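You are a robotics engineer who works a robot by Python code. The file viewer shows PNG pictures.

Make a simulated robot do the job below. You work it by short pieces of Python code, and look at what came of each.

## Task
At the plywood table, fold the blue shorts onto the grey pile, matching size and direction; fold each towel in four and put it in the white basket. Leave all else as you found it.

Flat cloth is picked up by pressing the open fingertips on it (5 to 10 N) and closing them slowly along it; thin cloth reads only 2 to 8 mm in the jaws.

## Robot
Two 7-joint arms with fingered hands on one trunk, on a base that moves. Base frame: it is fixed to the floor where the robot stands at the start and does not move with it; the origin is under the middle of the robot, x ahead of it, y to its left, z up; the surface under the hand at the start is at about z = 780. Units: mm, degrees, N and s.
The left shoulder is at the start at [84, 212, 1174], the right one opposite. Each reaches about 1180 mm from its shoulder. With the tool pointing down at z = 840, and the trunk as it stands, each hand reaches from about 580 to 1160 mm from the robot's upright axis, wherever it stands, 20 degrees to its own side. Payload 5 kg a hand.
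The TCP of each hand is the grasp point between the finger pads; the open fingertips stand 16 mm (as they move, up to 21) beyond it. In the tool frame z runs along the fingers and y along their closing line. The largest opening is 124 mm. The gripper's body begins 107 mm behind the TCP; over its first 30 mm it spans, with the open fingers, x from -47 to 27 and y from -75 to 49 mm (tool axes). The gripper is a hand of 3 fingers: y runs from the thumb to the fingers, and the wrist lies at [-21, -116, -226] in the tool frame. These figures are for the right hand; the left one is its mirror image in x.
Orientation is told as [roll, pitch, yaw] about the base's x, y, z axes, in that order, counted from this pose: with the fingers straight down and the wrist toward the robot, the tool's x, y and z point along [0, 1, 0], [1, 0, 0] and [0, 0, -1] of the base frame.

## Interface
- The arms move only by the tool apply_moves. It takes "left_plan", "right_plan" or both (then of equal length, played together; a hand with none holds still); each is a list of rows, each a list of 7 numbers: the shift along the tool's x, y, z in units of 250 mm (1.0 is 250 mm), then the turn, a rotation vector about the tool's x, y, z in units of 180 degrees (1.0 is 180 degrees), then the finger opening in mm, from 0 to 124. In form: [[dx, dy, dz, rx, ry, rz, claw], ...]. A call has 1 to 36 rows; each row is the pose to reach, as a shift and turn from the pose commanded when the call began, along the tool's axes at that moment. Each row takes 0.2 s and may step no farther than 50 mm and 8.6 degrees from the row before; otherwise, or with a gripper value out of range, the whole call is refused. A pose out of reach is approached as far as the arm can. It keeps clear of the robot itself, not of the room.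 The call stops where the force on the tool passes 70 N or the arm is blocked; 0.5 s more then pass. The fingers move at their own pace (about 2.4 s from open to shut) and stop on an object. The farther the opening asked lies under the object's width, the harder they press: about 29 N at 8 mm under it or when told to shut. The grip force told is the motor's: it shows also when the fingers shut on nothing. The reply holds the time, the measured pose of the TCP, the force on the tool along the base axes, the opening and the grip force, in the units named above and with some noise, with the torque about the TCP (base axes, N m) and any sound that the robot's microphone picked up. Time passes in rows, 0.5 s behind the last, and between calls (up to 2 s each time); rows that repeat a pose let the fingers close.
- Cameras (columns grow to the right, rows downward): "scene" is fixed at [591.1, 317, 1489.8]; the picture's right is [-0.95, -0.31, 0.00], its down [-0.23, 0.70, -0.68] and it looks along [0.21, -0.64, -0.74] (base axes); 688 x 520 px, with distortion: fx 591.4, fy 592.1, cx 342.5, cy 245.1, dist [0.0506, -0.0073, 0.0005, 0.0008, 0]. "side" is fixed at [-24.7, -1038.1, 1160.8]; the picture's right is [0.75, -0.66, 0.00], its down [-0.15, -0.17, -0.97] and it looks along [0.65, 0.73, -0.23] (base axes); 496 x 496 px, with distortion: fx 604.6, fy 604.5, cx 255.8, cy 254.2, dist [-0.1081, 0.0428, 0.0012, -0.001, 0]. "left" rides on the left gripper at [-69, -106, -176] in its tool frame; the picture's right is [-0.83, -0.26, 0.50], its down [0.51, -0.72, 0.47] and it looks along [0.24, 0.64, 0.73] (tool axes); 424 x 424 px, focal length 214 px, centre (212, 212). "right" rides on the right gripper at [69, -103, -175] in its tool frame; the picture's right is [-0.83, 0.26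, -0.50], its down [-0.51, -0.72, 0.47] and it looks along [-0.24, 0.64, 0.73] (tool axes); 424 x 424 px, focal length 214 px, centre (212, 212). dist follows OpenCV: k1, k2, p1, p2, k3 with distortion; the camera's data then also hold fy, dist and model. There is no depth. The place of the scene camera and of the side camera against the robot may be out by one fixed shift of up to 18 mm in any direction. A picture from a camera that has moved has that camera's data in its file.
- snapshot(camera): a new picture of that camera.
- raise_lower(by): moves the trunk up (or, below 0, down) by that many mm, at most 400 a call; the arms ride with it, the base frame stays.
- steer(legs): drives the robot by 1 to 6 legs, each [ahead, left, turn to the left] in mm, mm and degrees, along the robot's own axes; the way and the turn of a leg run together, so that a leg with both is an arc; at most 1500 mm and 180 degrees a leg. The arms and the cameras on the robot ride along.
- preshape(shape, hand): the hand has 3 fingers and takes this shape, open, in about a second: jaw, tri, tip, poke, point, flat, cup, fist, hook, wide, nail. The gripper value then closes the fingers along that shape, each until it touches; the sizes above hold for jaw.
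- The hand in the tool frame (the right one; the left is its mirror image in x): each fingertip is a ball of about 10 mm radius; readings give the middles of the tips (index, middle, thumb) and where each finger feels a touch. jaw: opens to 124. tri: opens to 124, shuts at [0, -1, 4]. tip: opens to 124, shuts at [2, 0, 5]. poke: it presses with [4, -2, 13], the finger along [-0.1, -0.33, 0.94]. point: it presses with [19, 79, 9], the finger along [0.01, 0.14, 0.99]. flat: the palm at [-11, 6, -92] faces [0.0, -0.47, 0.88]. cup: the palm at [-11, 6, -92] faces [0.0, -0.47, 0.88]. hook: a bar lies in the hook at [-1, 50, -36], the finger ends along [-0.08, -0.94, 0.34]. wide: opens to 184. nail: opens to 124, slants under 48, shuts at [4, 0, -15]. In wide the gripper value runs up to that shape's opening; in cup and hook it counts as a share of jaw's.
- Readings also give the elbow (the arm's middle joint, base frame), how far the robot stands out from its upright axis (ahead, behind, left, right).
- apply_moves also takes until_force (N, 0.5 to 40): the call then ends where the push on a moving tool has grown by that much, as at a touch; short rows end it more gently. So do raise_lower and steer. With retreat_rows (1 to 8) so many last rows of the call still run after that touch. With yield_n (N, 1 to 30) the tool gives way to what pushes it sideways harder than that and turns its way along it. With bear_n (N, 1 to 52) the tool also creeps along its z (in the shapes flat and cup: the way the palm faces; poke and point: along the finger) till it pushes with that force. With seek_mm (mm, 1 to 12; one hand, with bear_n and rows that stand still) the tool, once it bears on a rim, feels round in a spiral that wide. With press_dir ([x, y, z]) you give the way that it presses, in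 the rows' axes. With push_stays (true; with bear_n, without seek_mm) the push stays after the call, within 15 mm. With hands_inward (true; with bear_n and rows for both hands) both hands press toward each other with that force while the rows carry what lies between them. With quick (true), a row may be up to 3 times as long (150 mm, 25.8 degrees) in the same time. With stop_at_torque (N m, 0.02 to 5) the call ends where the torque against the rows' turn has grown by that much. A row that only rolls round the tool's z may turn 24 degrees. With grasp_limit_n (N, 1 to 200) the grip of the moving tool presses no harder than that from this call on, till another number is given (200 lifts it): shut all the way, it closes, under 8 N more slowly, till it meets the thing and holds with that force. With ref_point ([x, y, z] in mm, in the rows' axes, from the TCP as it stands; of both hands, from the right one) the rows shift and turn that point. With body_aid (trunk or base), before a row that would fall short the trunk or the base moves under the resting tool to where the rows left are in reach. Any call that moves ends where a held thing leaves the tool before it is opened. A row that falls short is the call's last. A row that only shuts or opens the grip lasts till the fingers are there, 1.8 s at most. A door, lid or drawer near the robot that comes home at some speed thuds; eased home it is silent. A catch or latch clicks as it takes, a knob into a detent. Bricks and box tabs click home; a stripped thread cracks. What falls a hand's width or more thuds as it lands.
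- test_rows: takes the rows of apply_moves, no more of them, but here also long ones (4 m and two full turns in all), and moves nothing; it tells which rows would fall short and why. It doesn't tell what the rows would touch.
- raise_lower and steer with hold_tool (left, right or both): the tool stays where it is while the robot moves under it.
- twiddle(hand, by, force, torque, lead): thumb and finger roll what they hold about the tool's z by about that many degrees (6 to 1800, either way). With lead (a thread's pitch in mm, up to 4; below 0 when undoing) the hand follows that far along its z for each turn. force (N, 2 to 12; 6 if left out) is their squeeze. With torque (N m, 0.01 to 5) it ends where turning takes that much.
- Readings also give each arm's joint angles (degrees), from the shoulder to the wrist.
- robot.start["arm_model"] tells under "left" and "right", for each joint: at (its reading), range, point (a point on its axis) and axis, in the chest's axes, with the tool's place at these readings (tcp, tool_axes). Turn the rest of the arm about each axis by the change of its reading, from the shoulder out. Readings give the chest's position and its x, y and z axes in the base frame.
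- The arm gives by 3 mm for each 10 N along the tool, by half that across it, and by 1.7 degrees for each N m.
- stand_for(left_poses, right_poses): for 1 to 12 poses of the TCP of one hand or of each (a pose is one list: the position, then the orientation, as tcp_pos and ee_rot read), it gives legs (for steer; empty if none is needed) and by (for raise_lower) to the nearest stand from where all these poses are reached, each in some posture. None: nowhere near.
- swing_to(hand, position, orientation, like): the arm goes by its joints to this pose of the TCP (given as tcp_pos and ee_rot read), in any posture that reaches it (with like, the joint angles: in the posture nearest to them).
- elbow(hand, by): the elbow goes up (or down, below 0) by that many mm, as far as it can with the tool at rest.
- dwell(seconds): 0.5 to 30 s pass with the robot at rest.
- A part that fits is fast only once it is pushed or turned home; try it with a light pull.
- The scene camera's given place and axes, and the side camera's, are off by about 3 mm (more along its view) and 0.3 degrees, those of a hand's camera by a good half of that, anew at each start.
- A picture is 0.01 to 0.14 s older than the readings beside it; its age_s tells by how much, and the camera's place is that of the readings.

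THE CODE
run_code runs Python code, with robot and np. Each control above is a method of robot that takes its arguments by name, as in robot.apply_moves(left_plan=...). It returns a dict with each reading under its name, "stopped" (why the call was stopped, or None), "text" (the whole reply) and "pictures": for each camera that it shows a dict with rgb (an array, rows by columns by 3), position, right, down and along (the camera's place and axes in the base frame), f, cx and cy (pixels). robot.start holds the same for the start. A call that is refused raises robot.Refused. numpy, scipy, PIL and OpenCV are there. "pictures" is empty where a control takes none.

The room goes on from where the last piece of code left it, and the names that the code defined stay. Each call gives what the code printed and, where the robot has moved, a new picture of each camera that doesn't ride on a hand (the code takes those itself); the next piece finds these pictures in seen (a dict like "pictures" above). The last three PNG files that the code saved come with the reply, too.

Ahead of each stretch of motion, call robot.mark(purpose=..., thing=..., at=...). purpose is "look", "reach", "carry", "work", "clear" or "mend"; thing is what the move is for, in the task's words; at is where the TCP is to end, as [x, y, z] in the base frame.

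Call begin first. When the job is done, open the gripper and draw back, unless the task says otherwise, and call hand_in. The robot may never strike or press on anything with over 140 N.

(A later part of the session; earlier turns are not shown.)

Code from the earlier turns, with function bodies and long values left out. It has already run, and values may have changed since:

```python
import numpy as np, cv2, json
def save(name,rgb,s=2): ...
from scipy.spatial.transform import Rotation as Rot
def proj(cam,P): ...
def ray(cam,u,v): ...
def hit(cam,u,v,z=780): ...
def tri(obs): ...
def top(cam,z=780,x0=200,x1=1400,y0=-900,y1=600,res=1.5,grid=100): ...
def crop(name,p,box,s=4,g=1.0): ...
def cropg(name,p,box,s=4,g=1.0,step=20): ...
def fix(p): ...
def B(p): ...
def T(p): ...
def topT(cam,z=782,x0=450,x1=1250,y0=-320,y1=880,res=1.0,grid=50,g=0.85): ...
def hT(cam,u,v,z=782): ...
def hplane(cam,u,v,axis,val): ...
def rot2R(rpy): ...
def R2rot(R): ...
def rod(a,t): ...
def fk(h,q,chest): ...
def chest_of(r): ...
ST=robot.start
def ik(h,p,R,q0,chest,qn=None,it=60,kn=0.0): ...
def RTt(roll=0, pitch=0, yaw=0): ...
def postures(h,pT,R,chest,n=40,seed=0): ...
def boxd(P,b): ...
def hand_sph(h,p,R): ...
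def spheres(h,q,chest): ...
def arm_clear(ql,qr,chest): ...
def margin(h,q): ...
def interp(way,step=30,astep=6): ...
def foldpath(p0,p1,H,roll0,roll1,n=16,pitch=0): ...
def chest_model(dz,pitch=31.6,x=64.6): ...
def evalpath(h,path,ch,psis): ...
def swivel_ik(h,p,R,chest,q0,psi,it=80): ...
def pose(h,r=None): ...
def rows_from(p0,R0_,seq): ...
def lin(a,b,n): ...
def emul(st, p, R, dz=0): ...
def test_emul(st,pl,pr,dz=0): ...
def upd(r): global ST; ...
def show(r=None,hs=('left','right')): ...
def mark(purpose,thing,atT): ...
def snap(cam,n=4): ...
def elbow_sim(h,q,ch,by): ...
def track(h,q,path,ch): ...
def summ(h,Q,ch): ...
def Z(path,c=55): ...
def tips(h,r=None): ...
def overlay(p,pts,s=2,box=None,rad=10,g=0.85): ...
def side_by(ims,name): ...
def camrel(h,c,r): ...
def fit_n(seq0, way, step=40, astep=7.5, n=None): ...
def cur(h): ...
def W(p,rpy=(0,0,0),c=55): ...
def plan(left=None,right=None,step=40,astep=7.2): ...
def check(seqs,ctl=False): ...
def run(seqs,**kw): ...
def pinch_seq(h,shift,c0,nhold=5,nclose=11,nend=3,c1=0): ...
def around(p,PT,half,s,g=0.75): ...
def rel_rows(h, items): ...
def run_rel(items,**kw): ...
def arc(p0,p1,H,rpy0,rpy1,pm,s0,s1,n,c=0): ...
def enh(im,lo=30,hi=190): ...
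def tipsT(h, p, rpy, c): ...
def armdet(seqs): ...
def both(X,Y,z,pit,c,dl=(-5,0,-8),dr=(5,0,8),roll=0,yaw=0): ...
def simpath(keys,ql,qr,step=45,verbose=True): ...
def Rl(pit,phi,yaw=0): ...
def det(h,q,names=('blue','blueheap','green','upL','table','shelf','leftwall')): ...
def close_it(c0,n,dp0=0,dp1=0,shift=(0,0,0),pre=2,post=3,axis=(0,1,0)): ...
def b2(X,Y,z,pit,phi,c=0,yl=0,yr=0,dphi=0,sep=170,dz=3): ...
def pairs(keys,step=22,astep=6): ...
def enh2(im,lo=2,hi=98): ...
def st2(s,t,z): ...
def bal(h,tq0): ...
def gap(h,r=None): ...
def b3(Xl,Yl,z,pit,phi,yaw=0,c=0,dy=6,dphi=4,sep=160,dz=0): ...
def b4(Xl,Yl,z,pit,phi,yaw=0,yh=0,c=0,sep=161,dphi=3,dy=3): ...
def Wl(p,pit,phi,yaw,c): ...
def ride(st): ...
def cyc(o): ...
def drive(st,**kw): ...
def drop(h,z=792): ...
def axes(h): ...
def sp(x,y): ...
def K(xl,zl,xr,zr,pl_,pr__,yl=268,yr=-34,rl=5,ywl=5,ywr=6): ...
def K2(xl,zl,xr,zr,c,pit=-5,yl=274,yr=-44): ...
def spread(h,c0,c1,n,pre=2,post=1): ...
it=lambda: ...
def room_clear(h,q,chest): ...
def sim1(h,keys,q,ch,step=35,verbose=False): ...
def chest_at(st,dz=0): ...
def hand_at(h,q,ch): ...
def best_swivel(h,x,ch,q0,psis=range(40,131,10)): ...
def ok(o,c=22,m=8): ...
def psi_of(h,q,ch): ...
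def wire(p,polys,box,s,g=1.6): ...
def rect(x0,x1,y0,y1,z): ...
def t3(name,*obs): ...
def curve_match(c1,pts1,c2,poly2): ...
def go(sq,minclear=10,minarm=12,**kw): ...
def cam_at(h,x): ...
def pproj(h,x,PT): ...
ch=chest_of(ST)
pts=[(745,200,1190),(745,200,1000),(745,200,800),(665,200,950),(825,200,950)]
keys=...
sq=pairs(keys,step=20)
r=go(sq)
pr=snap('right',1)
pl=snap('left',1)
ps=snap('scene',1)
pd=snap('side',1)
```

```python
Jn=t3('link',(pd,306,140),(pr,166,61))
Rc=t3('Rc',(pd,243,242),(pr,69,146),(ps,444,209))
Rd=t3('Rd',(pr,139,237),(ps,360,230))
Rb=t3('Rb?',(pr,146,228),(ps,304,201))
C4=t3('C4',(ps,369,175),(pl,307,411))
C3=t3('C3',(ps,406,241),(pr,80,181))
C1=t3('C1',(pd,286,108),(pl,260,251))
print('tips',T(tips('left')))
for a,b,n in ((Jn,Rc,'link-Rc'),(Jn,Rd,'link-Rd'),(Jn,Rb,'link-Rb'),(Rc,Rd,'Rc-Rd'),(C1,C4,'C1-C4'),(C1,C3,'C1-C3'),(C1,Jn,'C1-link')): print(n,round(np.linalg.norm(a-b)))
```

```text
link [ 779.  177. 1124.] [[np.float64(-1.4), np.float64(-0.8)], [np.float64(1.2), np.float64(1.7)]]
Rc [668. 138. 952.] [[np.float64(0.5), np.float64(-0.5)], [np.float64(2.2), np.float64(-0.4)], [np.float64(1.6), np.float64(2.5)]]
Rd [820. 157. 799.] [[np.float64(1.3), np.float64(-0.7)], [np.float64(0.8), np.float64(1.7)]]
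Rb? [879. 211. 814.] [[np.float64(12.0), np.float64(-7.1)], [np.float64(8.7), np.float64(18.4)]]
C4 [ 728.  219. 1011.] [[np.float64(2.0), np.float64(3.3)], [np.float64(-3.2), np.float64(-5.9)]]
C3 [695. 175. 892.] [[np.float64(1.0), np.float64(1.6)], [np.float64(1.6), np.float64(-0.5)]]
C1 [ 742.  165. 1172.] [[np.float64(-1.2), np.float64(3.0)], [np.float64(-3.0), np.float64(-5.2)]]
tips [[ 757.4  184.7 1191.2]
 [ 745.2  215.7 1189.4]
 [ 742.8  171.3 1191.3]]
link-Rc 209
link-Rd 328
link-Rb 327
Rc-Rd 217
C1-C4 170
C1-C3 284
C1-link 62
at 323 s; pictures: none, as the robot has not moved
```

```python
pr=snap('right',1); pd=snap('side',1); ps=snap('scene',1)
side_by([cropg(None,pr,(50,100,150,250),6,0.7,10),cropg(None,pd,(225,190,300,260),10,0.7,10),cropg(None,ps,(395,150,460,250),8,0.7,10)],'a.png')
def frame(z,y):
    z=np.array(z,float); z/=np.linalg.norm(z); y=np.array(y,float); y-=z*(y@z); y/=np.linalg.norm(y); x=np.cross(y,z)
    return np.stack([B(x),B(y),B(z)],1)
def WF(p,z,y,c): return (B(np.array(p,float)),frame(z,y),c)
ch=chest_of(ST)
for zz in (0,-0.2,-0.4):
    z=np.array([0.97,0.22,zz]); z/=np.linalg.norm(z); y=(-0.21,0.97,0)
    g=Rc+z*14
    k=[cur('right'),WF((660,0,945),(0.8,0.55,zz-0.2),(-0.3,0.7,0.6),75),WF(g-z*55,z,y,75),WF(g,z,y,75)]
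    print(zz); Q=sim1('right',k,ST['right_joint angles'],ch,verbose=True); print(arm_clear(np.array(ST['left_joint angles']),Q[-1],ch))
```

```text
0
  right 0 margin 8 ('table', 50) at 15 end q [ 43.  15. -29. 128.  -3. -42. -69.] el [ 335. -356.  725.] [0, 8, 13, 15]
      [ 771. -100.  930.] el [ 399. -605.  871.] ('shelf', 129) [ 39.  49.  -0. 118.  75. -43.  -5.]
      [660.  -0. 945.] el [ 317. -587.  811.] ('table', 54) [ 28.  42. -14. 133.  35.  -7. -44.]
      [628. 129. 952.] el [ 292. -364.  713.] ('table', 82) [ 38.  14. -31. 134.  -8. -44. -69.]
      [681. 141. 952.] el [ 335. -356.  725.] ('table', 50) [ 43.  15. -29. 128.  -3. -42. -69.]
175
-0.2
  right 0 margin 6 ('table', 38) at 14 end q [ 52.  22. -35. 129.   1. -55. -54.] el [ 412. -376.  763.] [0, 7, 12, 14]
      [ 771. -100.  930.] el [ 399. -605.  871.] ('shelf', 129) [ 39.  49.  -0. 118.  75. -43.  -5.]
      [660.  -0. 945.] el [ 339. -581.  816.] ('table', 87) [ 31.  42. -13. 136.  36. -22. -36.]
      [629. 129. 960.] el [ 388. -376.  751.] ('table', 64) [ 49.  21. -36. 136.  -3. -60. -54.]
      [681. 141. 949.] el [ 412. -376.  763.] ('table', 38) [ 52.  22. -35. 129.   1. -55. -54.]
168
-0.4
  right 0 margin 6 ('table', 29) at 12 end q [ 61.  27. -39. 129.  10. -64. -43.] el [ 475. -387.  809.] [0, 6, 10, 12]
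      [ 771. -100.  930.] el [ 399. -605.  871.] ('shelf', 129) [ 39.  49.  -0. 118.  75. -43.  -5.]
      [660.  -0. 945.] el [ 375. -581.  835.] ('table', 110) [ 37.  45. -14. 137.  39. -34. -30.]
      [631. 129. 967.] el [ 468. -380.  802.] ('table', 35) [ 60.  26. -40. 136.   7. -71. -42.]
      [680. 141. 947.] el [ 475. -387.  809.] ('table', 29) [ 61.  27. -39. 129.  10. -64. -43.]
160
at 323 s; pictures: a.png
```

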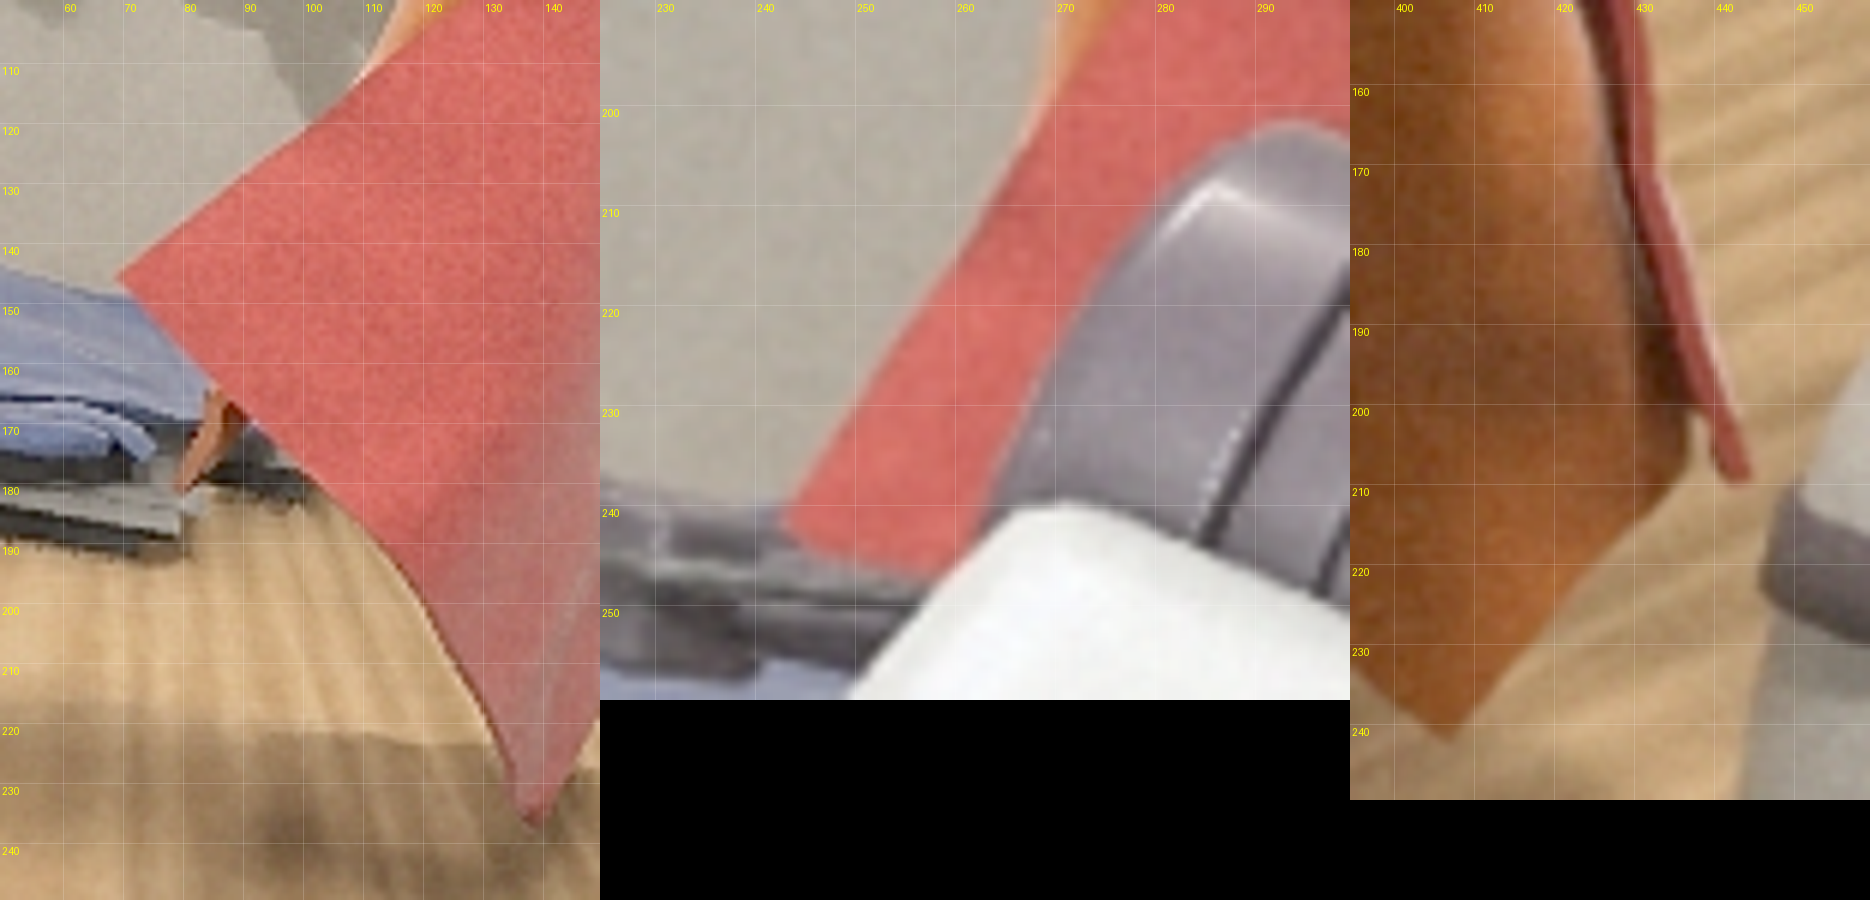

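```python
Lx=W((790,200,1195),(4,-42,22),0)
cn=np.array([753,109,958.])
for zz in (-0.1,-0.3):
    z=np.array([0.74,0.66,zz]); z/=np.linalg.norm(z); y=(-0.66,0.75,0)
    keys=[(W((768,200,1192),(4,-42,8),0),WF((735,-30,945),(0.62,0.62,-0.45),(-0.2,0.68,0.7),60)),(Lx,WF(cn-z*65,z,y,45)),(Lx,WF(cn+z*12,z,y,45))]
    sq=pairs(keys,step=20,astep=7); print(zz,len(sq['left'])); check(sq)
    print(pproj('right',keys[1][1],[cn,cn+z*60]))
```

```text
-0.1 20
left 20 err 0 margin 27 ('blueheap', 90) at 0 end q [ 90.  10. -36. 111.  -4. -88.  35.] el [349. 313. 954.]
right 20 err 0 margin 19 ('table', 84) at 19 end q [  61.   43.  -34.  114.   77.  -26. -108.] el [ 494. -502.  873.]
arms 166
[[182. 273.]
 [165. 284.]]
-0.3 20
left 20 err 0 margin 27 ('blueheap', 90) at 0 end q [ 90.  10. -36. 111.  -4. -88.  35.] el [349. 313. 954.]
right 20 err 0 margin 19 ('table', 107) at 7 end q [ 66.  43. -35. 114.  73. -37. -94.] el [ 516. -492.  891.]
arms 148
[[182. 273.]
 [165. 284.]]
at 323 s; pictures: none, as the robot has not moved
```

```python
z=np.array([0.74,0.66,-0.12]); z/=np.linalg.norm(z); y=(-0.66,0.75,0)
keys=[(W((772,200,1192),(4,-42,10),0),WF((735,-30,945),(0.62,0.62,-0.45),(-0.2,0.68,0.7),60)),(Lx,WF(cn-z*70,z,y,45))]
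sq=pairs(keys,step=16,astep=6)
mark('reach','red towel corner',tuple(cn-z*70))
r=go(sq)
```

```text
left 19 err 0 margin 27 ('blueheap', 90) at 0 end q [ 90.  10. -36. 111.  -4. -88.  35.] el [349. 313. 954.]
right 19 err 0 margin 18 ('table', 98) at 12 end q [ 53.  50. -29. 126.  72. -25. -99.] el [ 459. -566.  887.]
arms 164
t 327.1 stopped None base [-79.5, -127.9, -9.7] chest [-13.5, -142.0, 1184.7]
  left T [ 790.7  200.2 1195.6] rpy [  3.7 -42.2  22.4] F [ 0.9  1.3 -0.4] w 0.0 g 29.2 el [347. 324. 962.] q [ 92.  12. -38. 110.  -3. -88.  37.] ('bfront', 114)
  right T [700.3  62.5 965.7] rpy [-82.8   0.1 131.8] F [0.2 0.  0. ] w 45.5 g 0.1 el [ 460. -567.  887.] q [ 53.  50. -29. 126.  72. -26. -99.] ('table', 109)
  extra {"left joints allow a turn about the tool's z of": [240.0, -80.0], "right joints allow a turn about the tool's z of": [260.0, -190.0]}
at 327 s; pictures: scene, side
```

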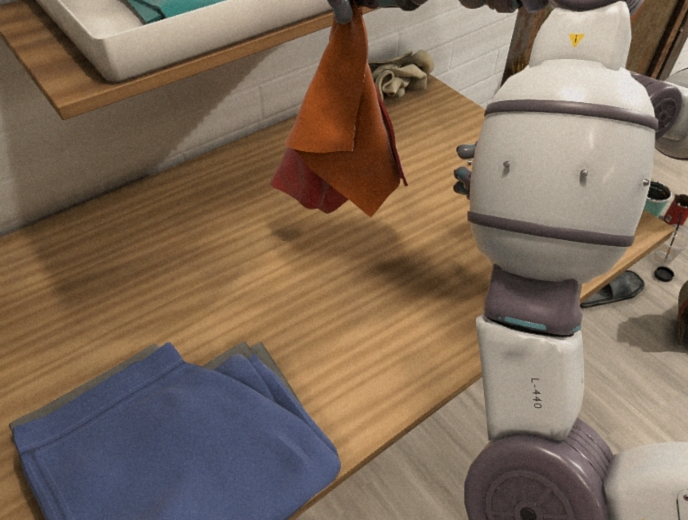

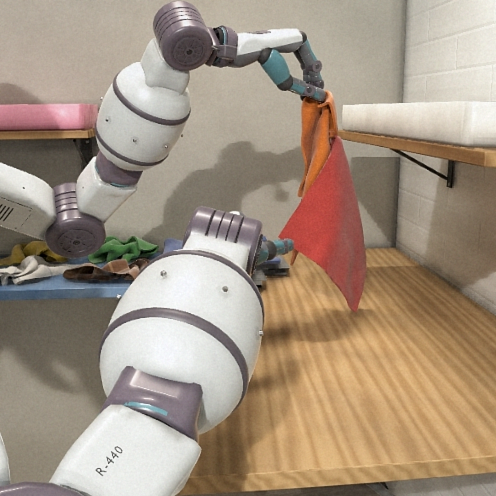

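```python
pr=snap('right',1); pd=snap('side',1); ps=snap('scene',1); pl=snap('left',1)
side_by([cropg(None,pr,(60,130,300,400),4,0.7,20),cropg(None,ps,(280,20,480,260),4,0.6,20)],'a.png')
side_by([cropg(None,pd,(220,70,400,330),4,0.7,20),cropg(None,pl,(180,180,424,424),4,0.7,20)],'b.png')
```

```text
at 329 s; pictures: a.png, b.png
```

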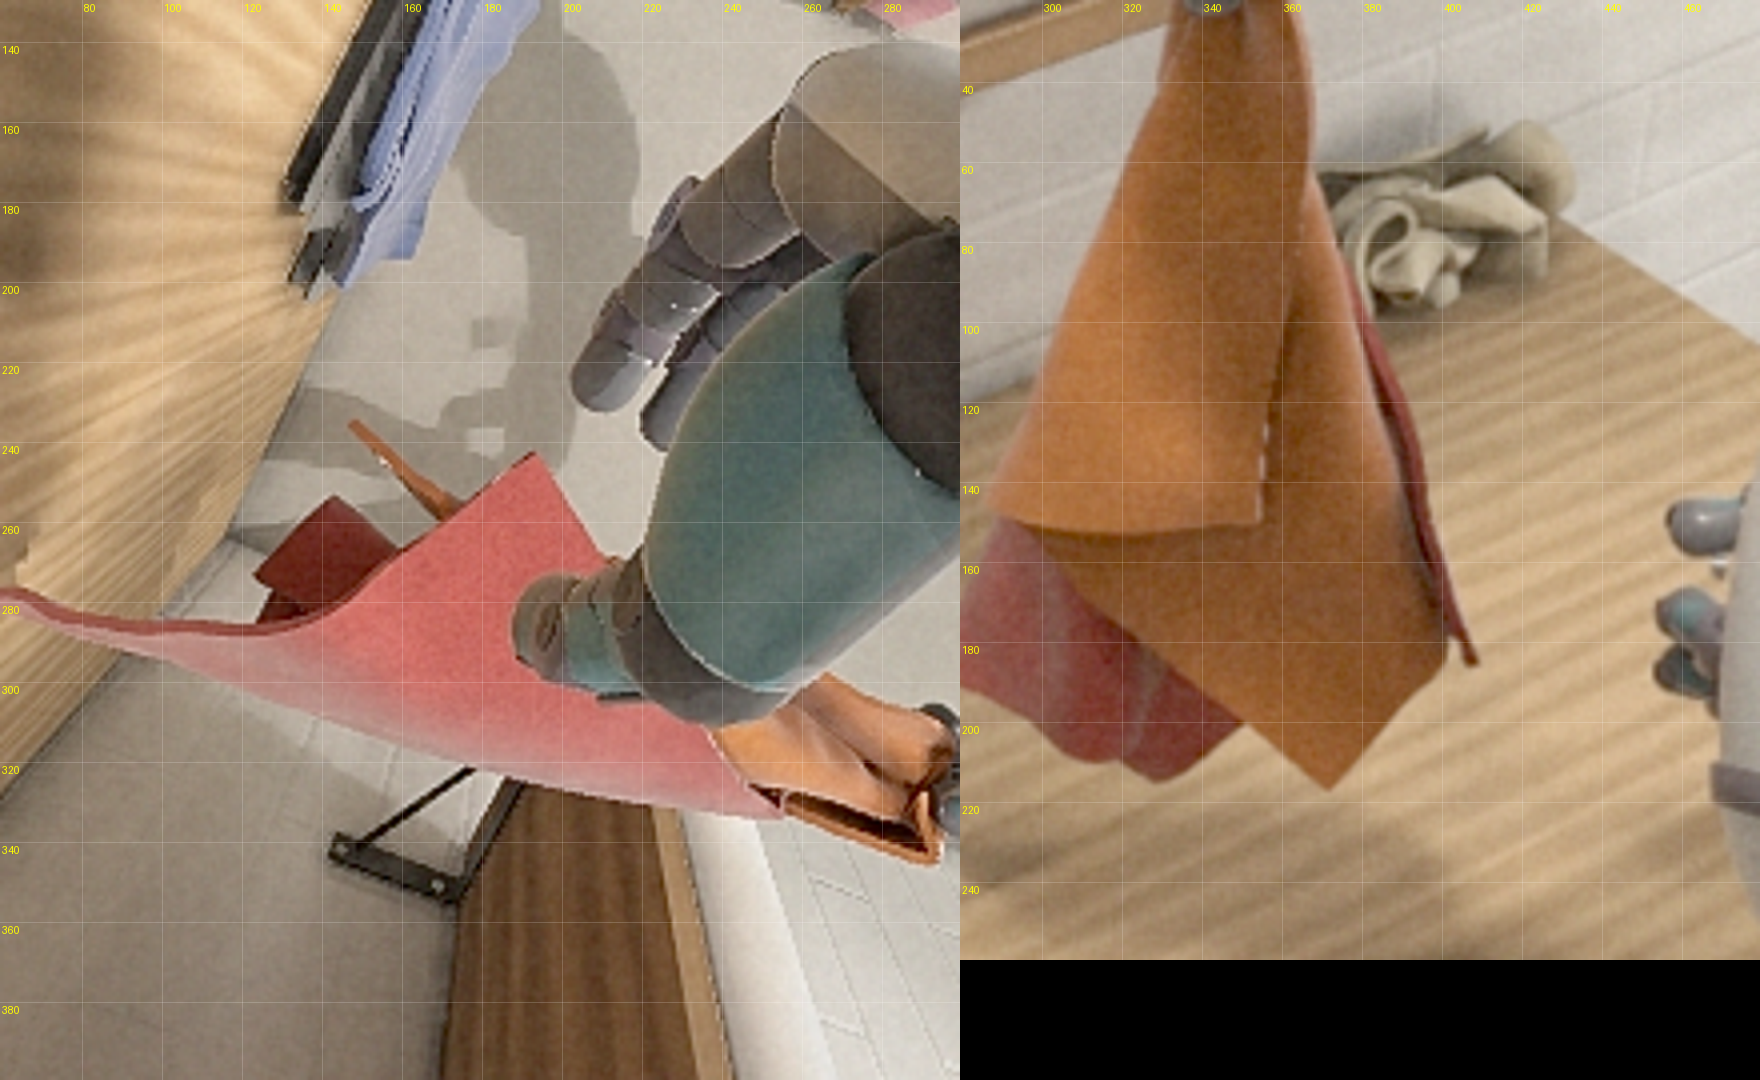

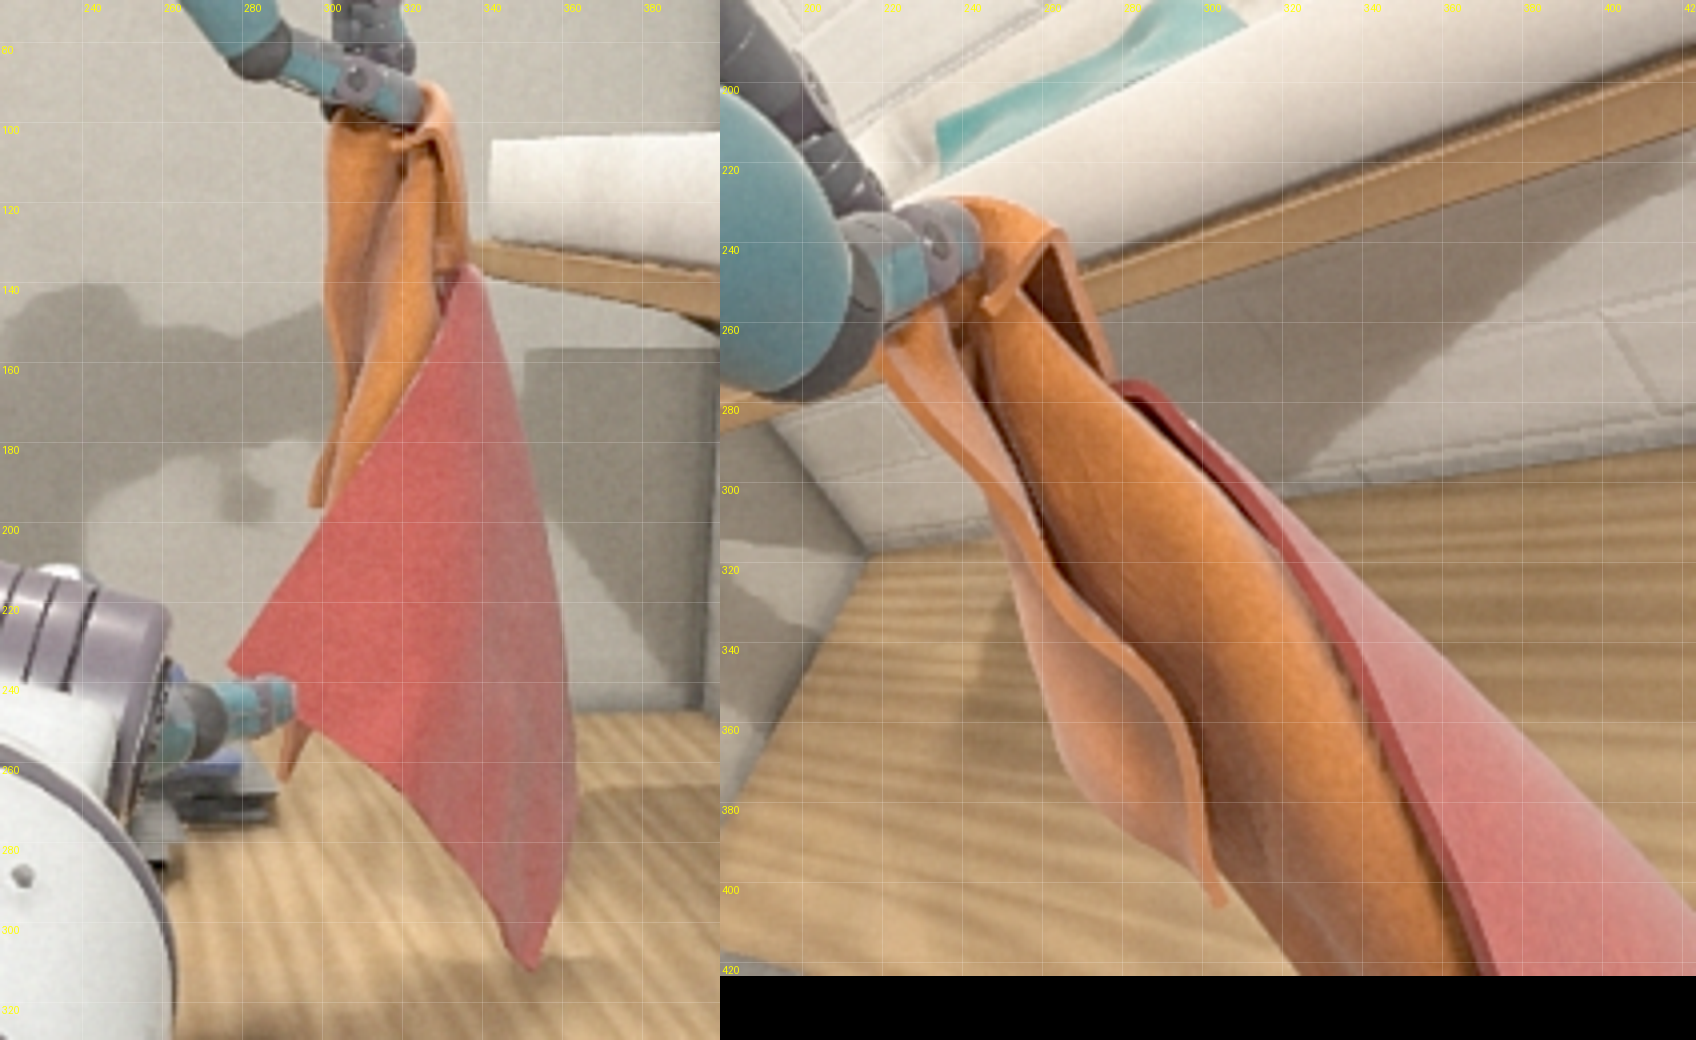

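```python
pr=snap('right',2); pd=snap('side',2); ps=snap('scene',2)
def find_tip(p,u,v,dirv,test,rad=7):
    a=np.asarray(p['rgb']).astype(float); best=None
    for vv in range(int(v)-rad,int(v)+rad+1):
        for uu in range(int(u)-rad,int(u)+rad+1):
            if test(a[vv,uu]):
                s=uu*dirv[0]+vv*dirv[1]
                if best is None or s>best[0]: best=(s,uu,vv)
    return best[1]+0.5*dirv[0],best[2]+0.5*dirv[1]
isred=lambda c:c[0]>1.55*c[1] and c[0]>1.4*c[2] and c[1]<1.25*c[2]+6 and c[0]>50
a=find_tip(pr,193,243,(0.1,-1),isred); b=find_tip(ps,407,186,(0.4,0.9),isred); c=find_tip(pd,276,236,(-1,0),isred); print(a,b,c)
Rc=t3('Rc',(pr,*a),(ps,*b),(pd,*c)); t3('Rc r+s',(pr,*a),(ps,*b))
Jn=t3('link',(pd,336,136),(pr,255,333))
e2=curve_match(pr,[(175,256),(160,267),(145,280)],pd,[(276,236),(295,250),(310,260),(322,270),(335,287)])
e1=curve_match(ps,[(401,170),(396,150),(392,125)],pd,[(276,236),(300,200),(320,168),(330,148)])
O=t3('orange lobe tip',(pr,147,235),(ps,372,217),(pd,290,264))
print('scene residual on right fingertips',[ (proj(ps,t)).round() for t in tips('right')])
```

```text
(195.05, 241.5) (406.2, 179.45) (275.5, 235.0)
Rc [728. 152. 962.] [[np.float64(0.9), np.float64(3.2)], [np.float64(1.9), np.float64(6.1)], [np.float64(1.7), np.float64(-1.7)]]
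Rc r+s [730. 153. 964.] [[np.float64(1.7), np.float64(4.3)], [np.float64(0.6), np.float64(4.8)]]
link [ 836.  184. 1130.] [[np.float64(-0.4), np.float64(-0.3)], [np.float64(-0.4), np.float64(0.4)]]
(175, 256) [749. 134. 942.] 0.3
(160, 267) [766. 123. 931.] 0.3
(145, 280) [782. 108. 921.] 0.3
(401, 170) [743. 154. 981.] 0.2
(396, 150) [ 758.  152. 1005.] 0.4
(392, 125) [ 774.  147. 1033.] 0.4
orange lobe tip [759. 186. 896.] [[np.float64(1.3), np.float64(0.8)], [np.float64(0.3), np.float64(1.3)], [np.float64(0.6), np.float64(0.6)]]
scene residual on right fingertips [array([465., 188.]), array([465., 175.]), array([469., 154.])]
at 332 s; pictures: none, as the robot has not moved
```

```python
pr=snap('right',1); pd=snap('side',1); ps=snap('scene',1)
side_by([cropg(None,pr,(150,215,230,305),7,0.7,10),cropg(None,pd,(260,200,330,280),8,0.7,10),cropg(None,ps,(380,130,480,210),8,0.7,10)],'a.png')
```

```text
at 334 s; pictures: a.png
```

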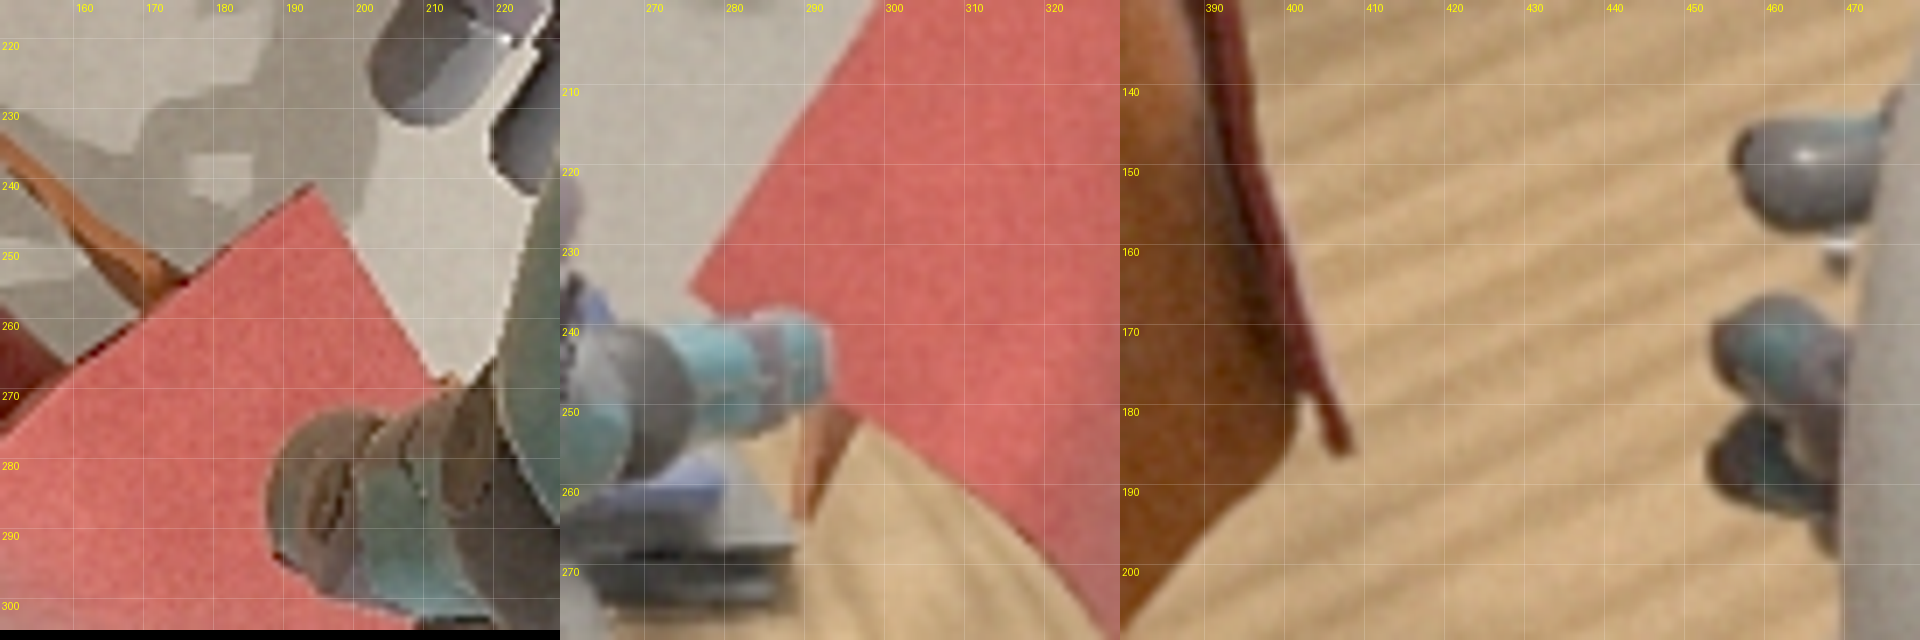

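```python
Rc=t3('Rc',(pr,193.8,241),(ps,413.3,189)); t3('Rc3',(pr,193.8,241),(ps,413.3,189),(pd,275.5,235.7))
Jn2=t3('link',(pd,336,136),(pr,255,333))
for (u,v) in [(407,173),(402,153),(399,133)]:
    print(curve_match(ps,[(u,v)],pr,[(193.8,241),(210,267),(237,312),(255,333)])[0].round())
curve_match(pr,[(175,255),(160,266)],pd,[(275.5,235.7),(295,250),(310,260),(322,270)]);
print(proj(pd,tips('right')))
```

```text
Rc [723. 146. 957.] [[np.float64(0.0), np.float64(0.0)], [np.float64(-0.0), np.float64(0.1)]]
Rc3 [724. 147. 958.] [[np.float64(0.6), np.float64(0.5)], [np.float64(-0.6), np.float64(-0.5)], [np.float64(-0.6), np.float64(0.8)]]
link [ 836.  184. 1130.] [[np.float64(-0.4), np.float64(-0.3)], [np.float64(-0.4), np.float64(0.4)]]
(407, 173) [737. 148. 977.] 0.2
[737. 148. 977.]
(402, 153) [ 752.  146. 1001.] 0.0
[ 752.  146. 1001.]
(399, 133) [ 765.  142. 1023.] 0.8
[ 765.  142. 1023.]
(175, 255) [748. 137. 942.] 0.4
(160, 266) [766. 126. 930.] 0.2
[[254.9 244.8]
 [255.4 230.5]
 [285.6 245.6]]
at 334 s; pictures: none, as the robot has not moved
```

```python
z=(0.99,0.1,-0.05); y=(-0.1,0.99,0)
k=[WF((690,112,962),(0.93,0.35,-0.08),(-0.35,0.93,0),42),WF((700,141,959),z,y,40),WF((738,143,958),z,y,40)]
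sq=plan(right=k,step=14)
mark('reach','red towel corner',(738,143,958))
r=go(sq)
pr=snap('right',1); pd=snap('side',1); ps=snap('scene',1)
side_by([cropg(None,pr,(150,190,270,310),6,0.7,0),cropg(None,pd,(250,200,330,280),7,0.7,0),cropg(None,ps,(370,140,460,230),7,0.7,0)],'a.png')
```

```text
right 11 err 0 margin 14 ('table', 39) at 3 end q [ 45.   6. -23. 123.  -4. -46. -75.] el [ 322. -278.  718.]
arms 104
t 337.0 stopped None base [-79.5, -127.8, -9.7] chest [-13.5, -142.0, 1184.8]
  right T [738.8 143.8 958.2] rpy [-87.1  -0.2  95.8] F [-0.  -0.1 -0.1] w 40.7 g 0.0 el [ 368. -320.  735.] q [ 49.  13. -28. 122.  -8. -47. -63.] ('table', 35)
  extra {"right joints allow a turn about the tool's z of": [70.0, -70.0]}
at 337 s; pictures: scene, side, a.png
```

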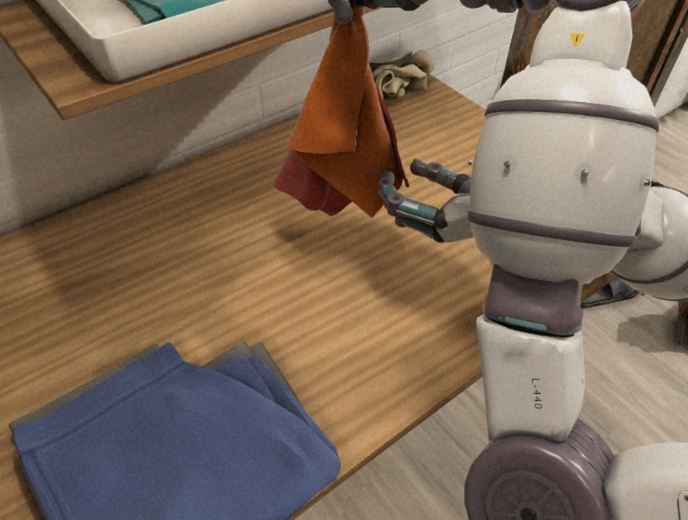

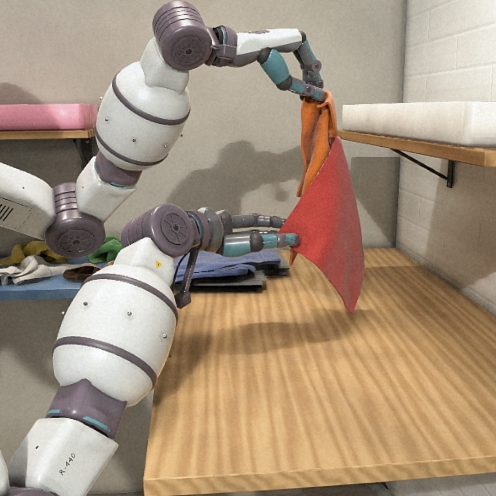

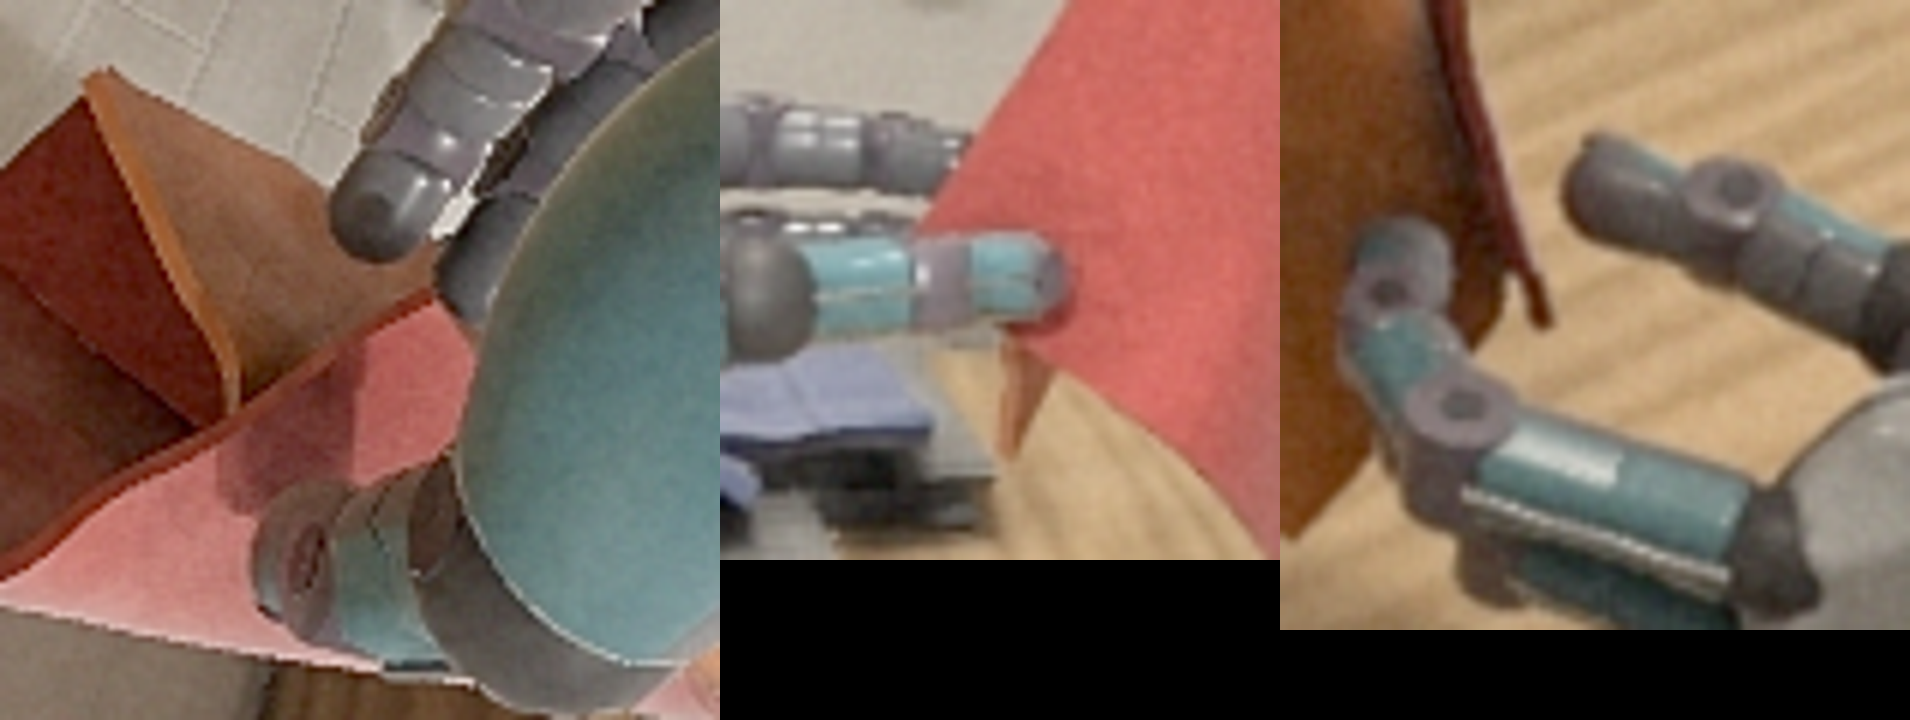

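```python
r=run_rel({'right':[([0,1,0],[0,0,0],26),([0,2,0],[0,0,0],13),([0,3,0],[0,0,0],0),([0,3,0],[0,0,0],0),([0,3,0],[0,0,0],0)]}); print(gap('right'))
pr=snap('right',1); pd=snap('side',1); ps=snap('scene',1)
side_by([cropg(None,pr,(150,190,270,310),6,0.7,0),cropg(None,pd,(250,200,330,280),7,0.7,0),cropg(None,ps,(370,140,460,230),7,0.7,0)],'a.png')
```

```text
t 340.8 stopped None base [-79.5, -127.8, -9.6] chest [-13.6, -141.8, 1184.9]
  right T [737.8 146.3 958.2] rpy [-87.1  -0.2  95.8] F [-0.  -0.1  0.5] w 0.7 g 0.0 el [ 368. -317.  735.] q [ 49.  13. -28. 122.  -8. -47. -63.] ('table', 36)
  extra {'left_mean force': [1.17, 0.36, -0.67], 'right_mean force': [-0.06, -0.19, 0.43], "right joints allow a turn about the tool's z of": [70.0, -70.0]}
   tq [-5.7  8.2 -1. ] tips [[7.9, 10.2, 4.7], [-14.5, 9.4, 4.9], [-0.1, -12.4, 3.6]]
[22.6 21.8]
at 341 s; pictures: scene, side, a.png
```

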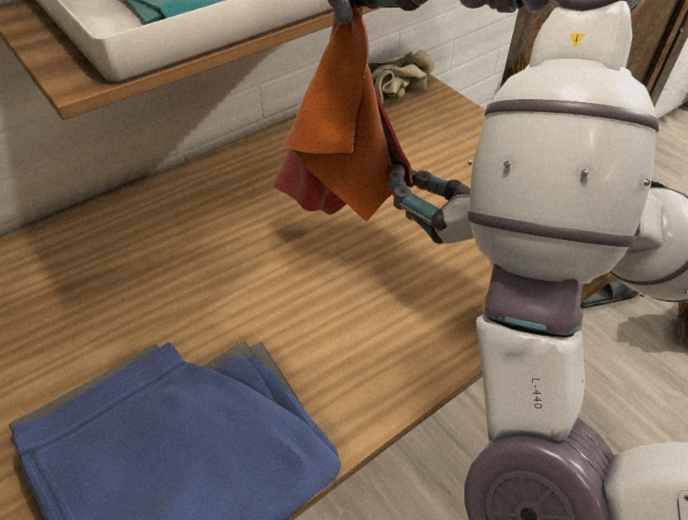

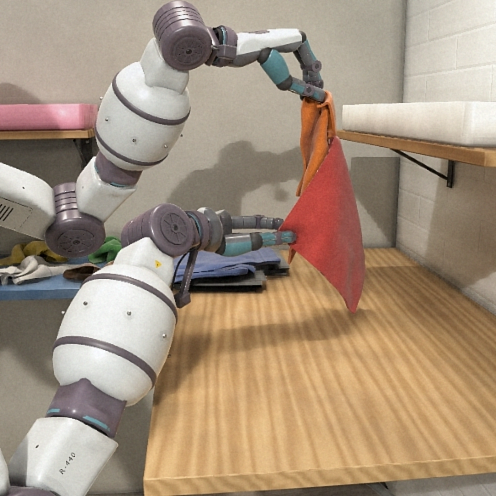

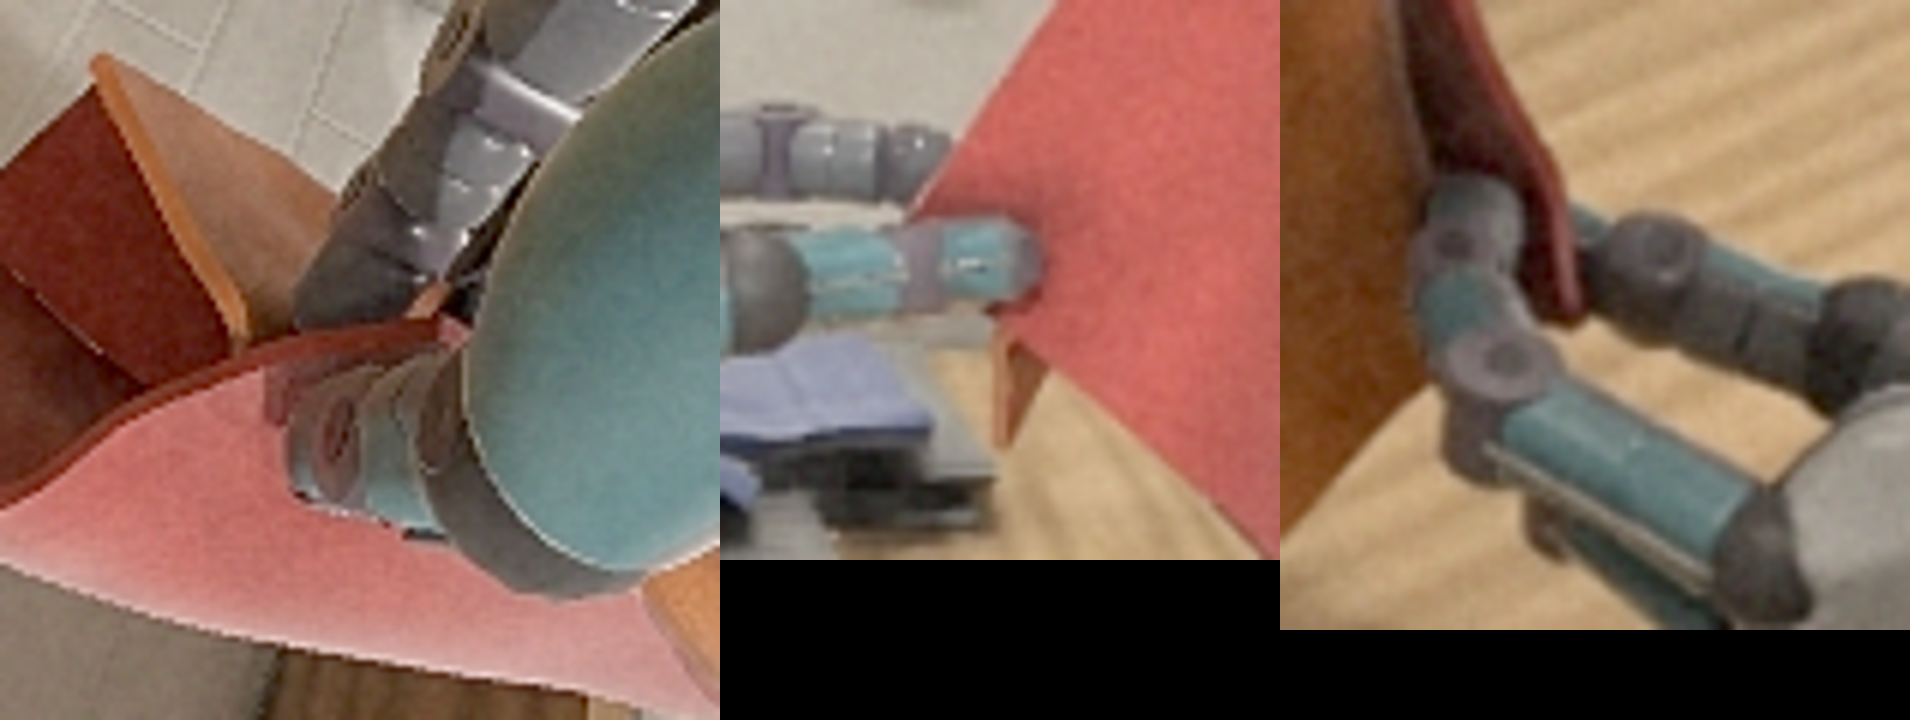

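```python
ch=chest_of(ST)
Rf=Wl((775,70,1130),-35,30,0,0)
mid=lin(cur('right'),Rf,2)[0]; print(T(mid[1][:,1]).round(2),T(mid[1][:,2]).round(2), np.degrees(Rot.from_matrix(Rf[1]@cur('right')[1].T).magnitude()))
R1=(B((760,110,960)),mid[1],0)
keys=[(W((815,250,1030),(4,-35,10),0),lin(cur('right'),R1,2)[0]),(W((835,285,875),(4,-22,-5),0),R1)]
sq=pairs(keys,step=22,astep=6); print(len(sq['left'])); check(sq)
keys2=keys+[(W((835,285,878),(4,-22,-5),50),R1),(W((790,350,930),(8,-25,-10),55),(B((765,100,1000)),lin(R1,Rf,4)[0][1],0)),(W((740,340,950),(0,-35,-15),55),Rf)]
check(pairs(keys2,step=22,astep=6))
```

```text
[0.3 0.7 0.7] [ 0.8  0.1 -0.6] 116.63869012056367
16
left 16 err 0 margin 29 ('blueheap', 60) at 15 end q [ 80.  26. -42.  90.  35. -54.  12.] el [232. 390. 900.]
right 16 err 0 margin 11 ('table', 37) at 0 end q [ 43. -12.  -8. 124.  -7. -49. -36.] el [ 250. -161.  724.]
arms 1
left 34 err 0 margin 29 ('blueheap', 23) at 33 end q [ 74.  41. -34. 101.  65. -41.  -7.] el [114. 463. 919.]
right 34 err 0 margin 1 ('table', 37) at 0 end q [ 66. -22.   5. 128. -13. -82.   8.] el [357. -29. 830.]
arms 1
at 341 s; pictures: none, as the robot has not moved
```

```python
Ra_=WF((742,130,958),(0.8,0.58,-0.15),(-0.58,0.8,0),0); Rb_=WF((750,110,960),(0.62,0.62,-0.45),(-0.2,0.68,0.7),0)
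keys=[(W((815,250,1030),(4,-35,10),0),Ra_),(W((835,280,875),(4,-22,-5),0),Rb_)]
sq=pairs(keys,step=22,astep=6); print(len(sq['left'])); check(sq)
for Rf in (Wl((775,40,1130),-35,30,10,0),Wl((790,40,1130),-40,35,15,0)):
    keys2=keys+[(W((835,280,878),(4,-22,-5),50),Rb_),(W((810,310,920),(4,-28,-8),55),W((765,75,1030),(22,-35,40),0)),(W((770,300,950),(0,-40,-10),55),Rf)]
    check(pairs(keys2,step=22,astep=6))
```

```text
17
left 17 err 0 margin 29 ('shelf', 61) at 7 end q [ 80.  25. -42.  90.  35. -54.  12.] el [233. 388. 899.]
right 17 err 0 margin 21 ('table', 23) at 1 end q [ 52.  33. -22. 118.  55. -26. -44.] el [ 438. -461.  803.]
arms 29
left 37 err 0 margin 29 ('blueheap', 17) at 36 end q [ 71.  36. -34. 103.  47. -37.   6.] el [137. 432. 887.]
right 37 err 0 margin 15 ('table', -21) at 36 end q [ 67.  11.  -5. 129.  14. -84.  32.] el [ 484. -262.  810.]
arms 29
left 37 err 0 margin 29 ('blueheap', 17) at 36 end q [ 71.  36. -34. 103.  47. -37.   6.] el [137. 432. 887.]
right 37 err 0 margin 18 ('table', -15) at 36 end q [ 64.  12.   0. 126.  26. -73.  26.] el [ 469. -279.  796.]
arms 29
at 341 s; pictures: none, as the robot has not moved
```

```python
keys=[(W((815,250,1030),(4,-35,10),0),Ra_),(W((835,280,875),(4,-22,-5),0),Rb_),(W((835,280,877),(4,-22,-5),40),Rb_),(W((825,295,905),(4,-25,-6),60),Rb_)]
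sq=pairs(keys,step=22,astep=6)
mark('clear','orange towel',(825,295,905))
r=go(sq); print(gap('right'),ST['right_grasp_force'],ST['left_fingertips'])
pr=snap('right',1); pl=snap('left',1)
side_by([cropg(None,pr,(0,0,424,424),2,0.7,0),cropg(None,pl,(0,0,424,424),2,0.7,0)],'a.png')
```

```text
left 23 err 0 margin 29 ('blueheap', 52) at 22 end q [ 80.  28. -40.  93.  37. -53.  11.] el [220. 403. 905.]
right 23 err 0 margin 21 ('table', 23) at 1 end q [ 52.  33. -22. 118.  55. -26. -44.] el [ 438. -461.  803.]
arms 29
t 347.9 stopped None base [-79.5, -127.8, -9.7] chest [-13.6, -141.8, 1184.3]
  left T [824.9 294.3 905.2] rpy [  3.9 -24.9  -6. ] F [ 0.2  0.4 -0.1] w 57.4 g 0.1 el [221. 401. 903.] q [ 80.  28. -40.  93.  37. -53.  10.] ('blueheap', 52)
  right T [750.7 110.2 960.1] rpy [-50.9 -43.9 105.4] F [-0.1  0.1  0. ] w 0.0 g 29.1 el [ 437. -459.  801.] q [ 52.  33. -22. 118.  55. -26. -44.] ('table', 36)
  extra {"left joints allow a turn about the tool's z of": [180.0, -130.0], "right joints allow a turn about the tool's z of": [200.0, -260.0]}
[13.6 13.3] 29.1 [[-9.6, 38.7, 5.5], [15.3, 40.3, 4.7], [0.4, -39.9, 3.5]]
at 348 s; pictures: scene, side, a.png
```

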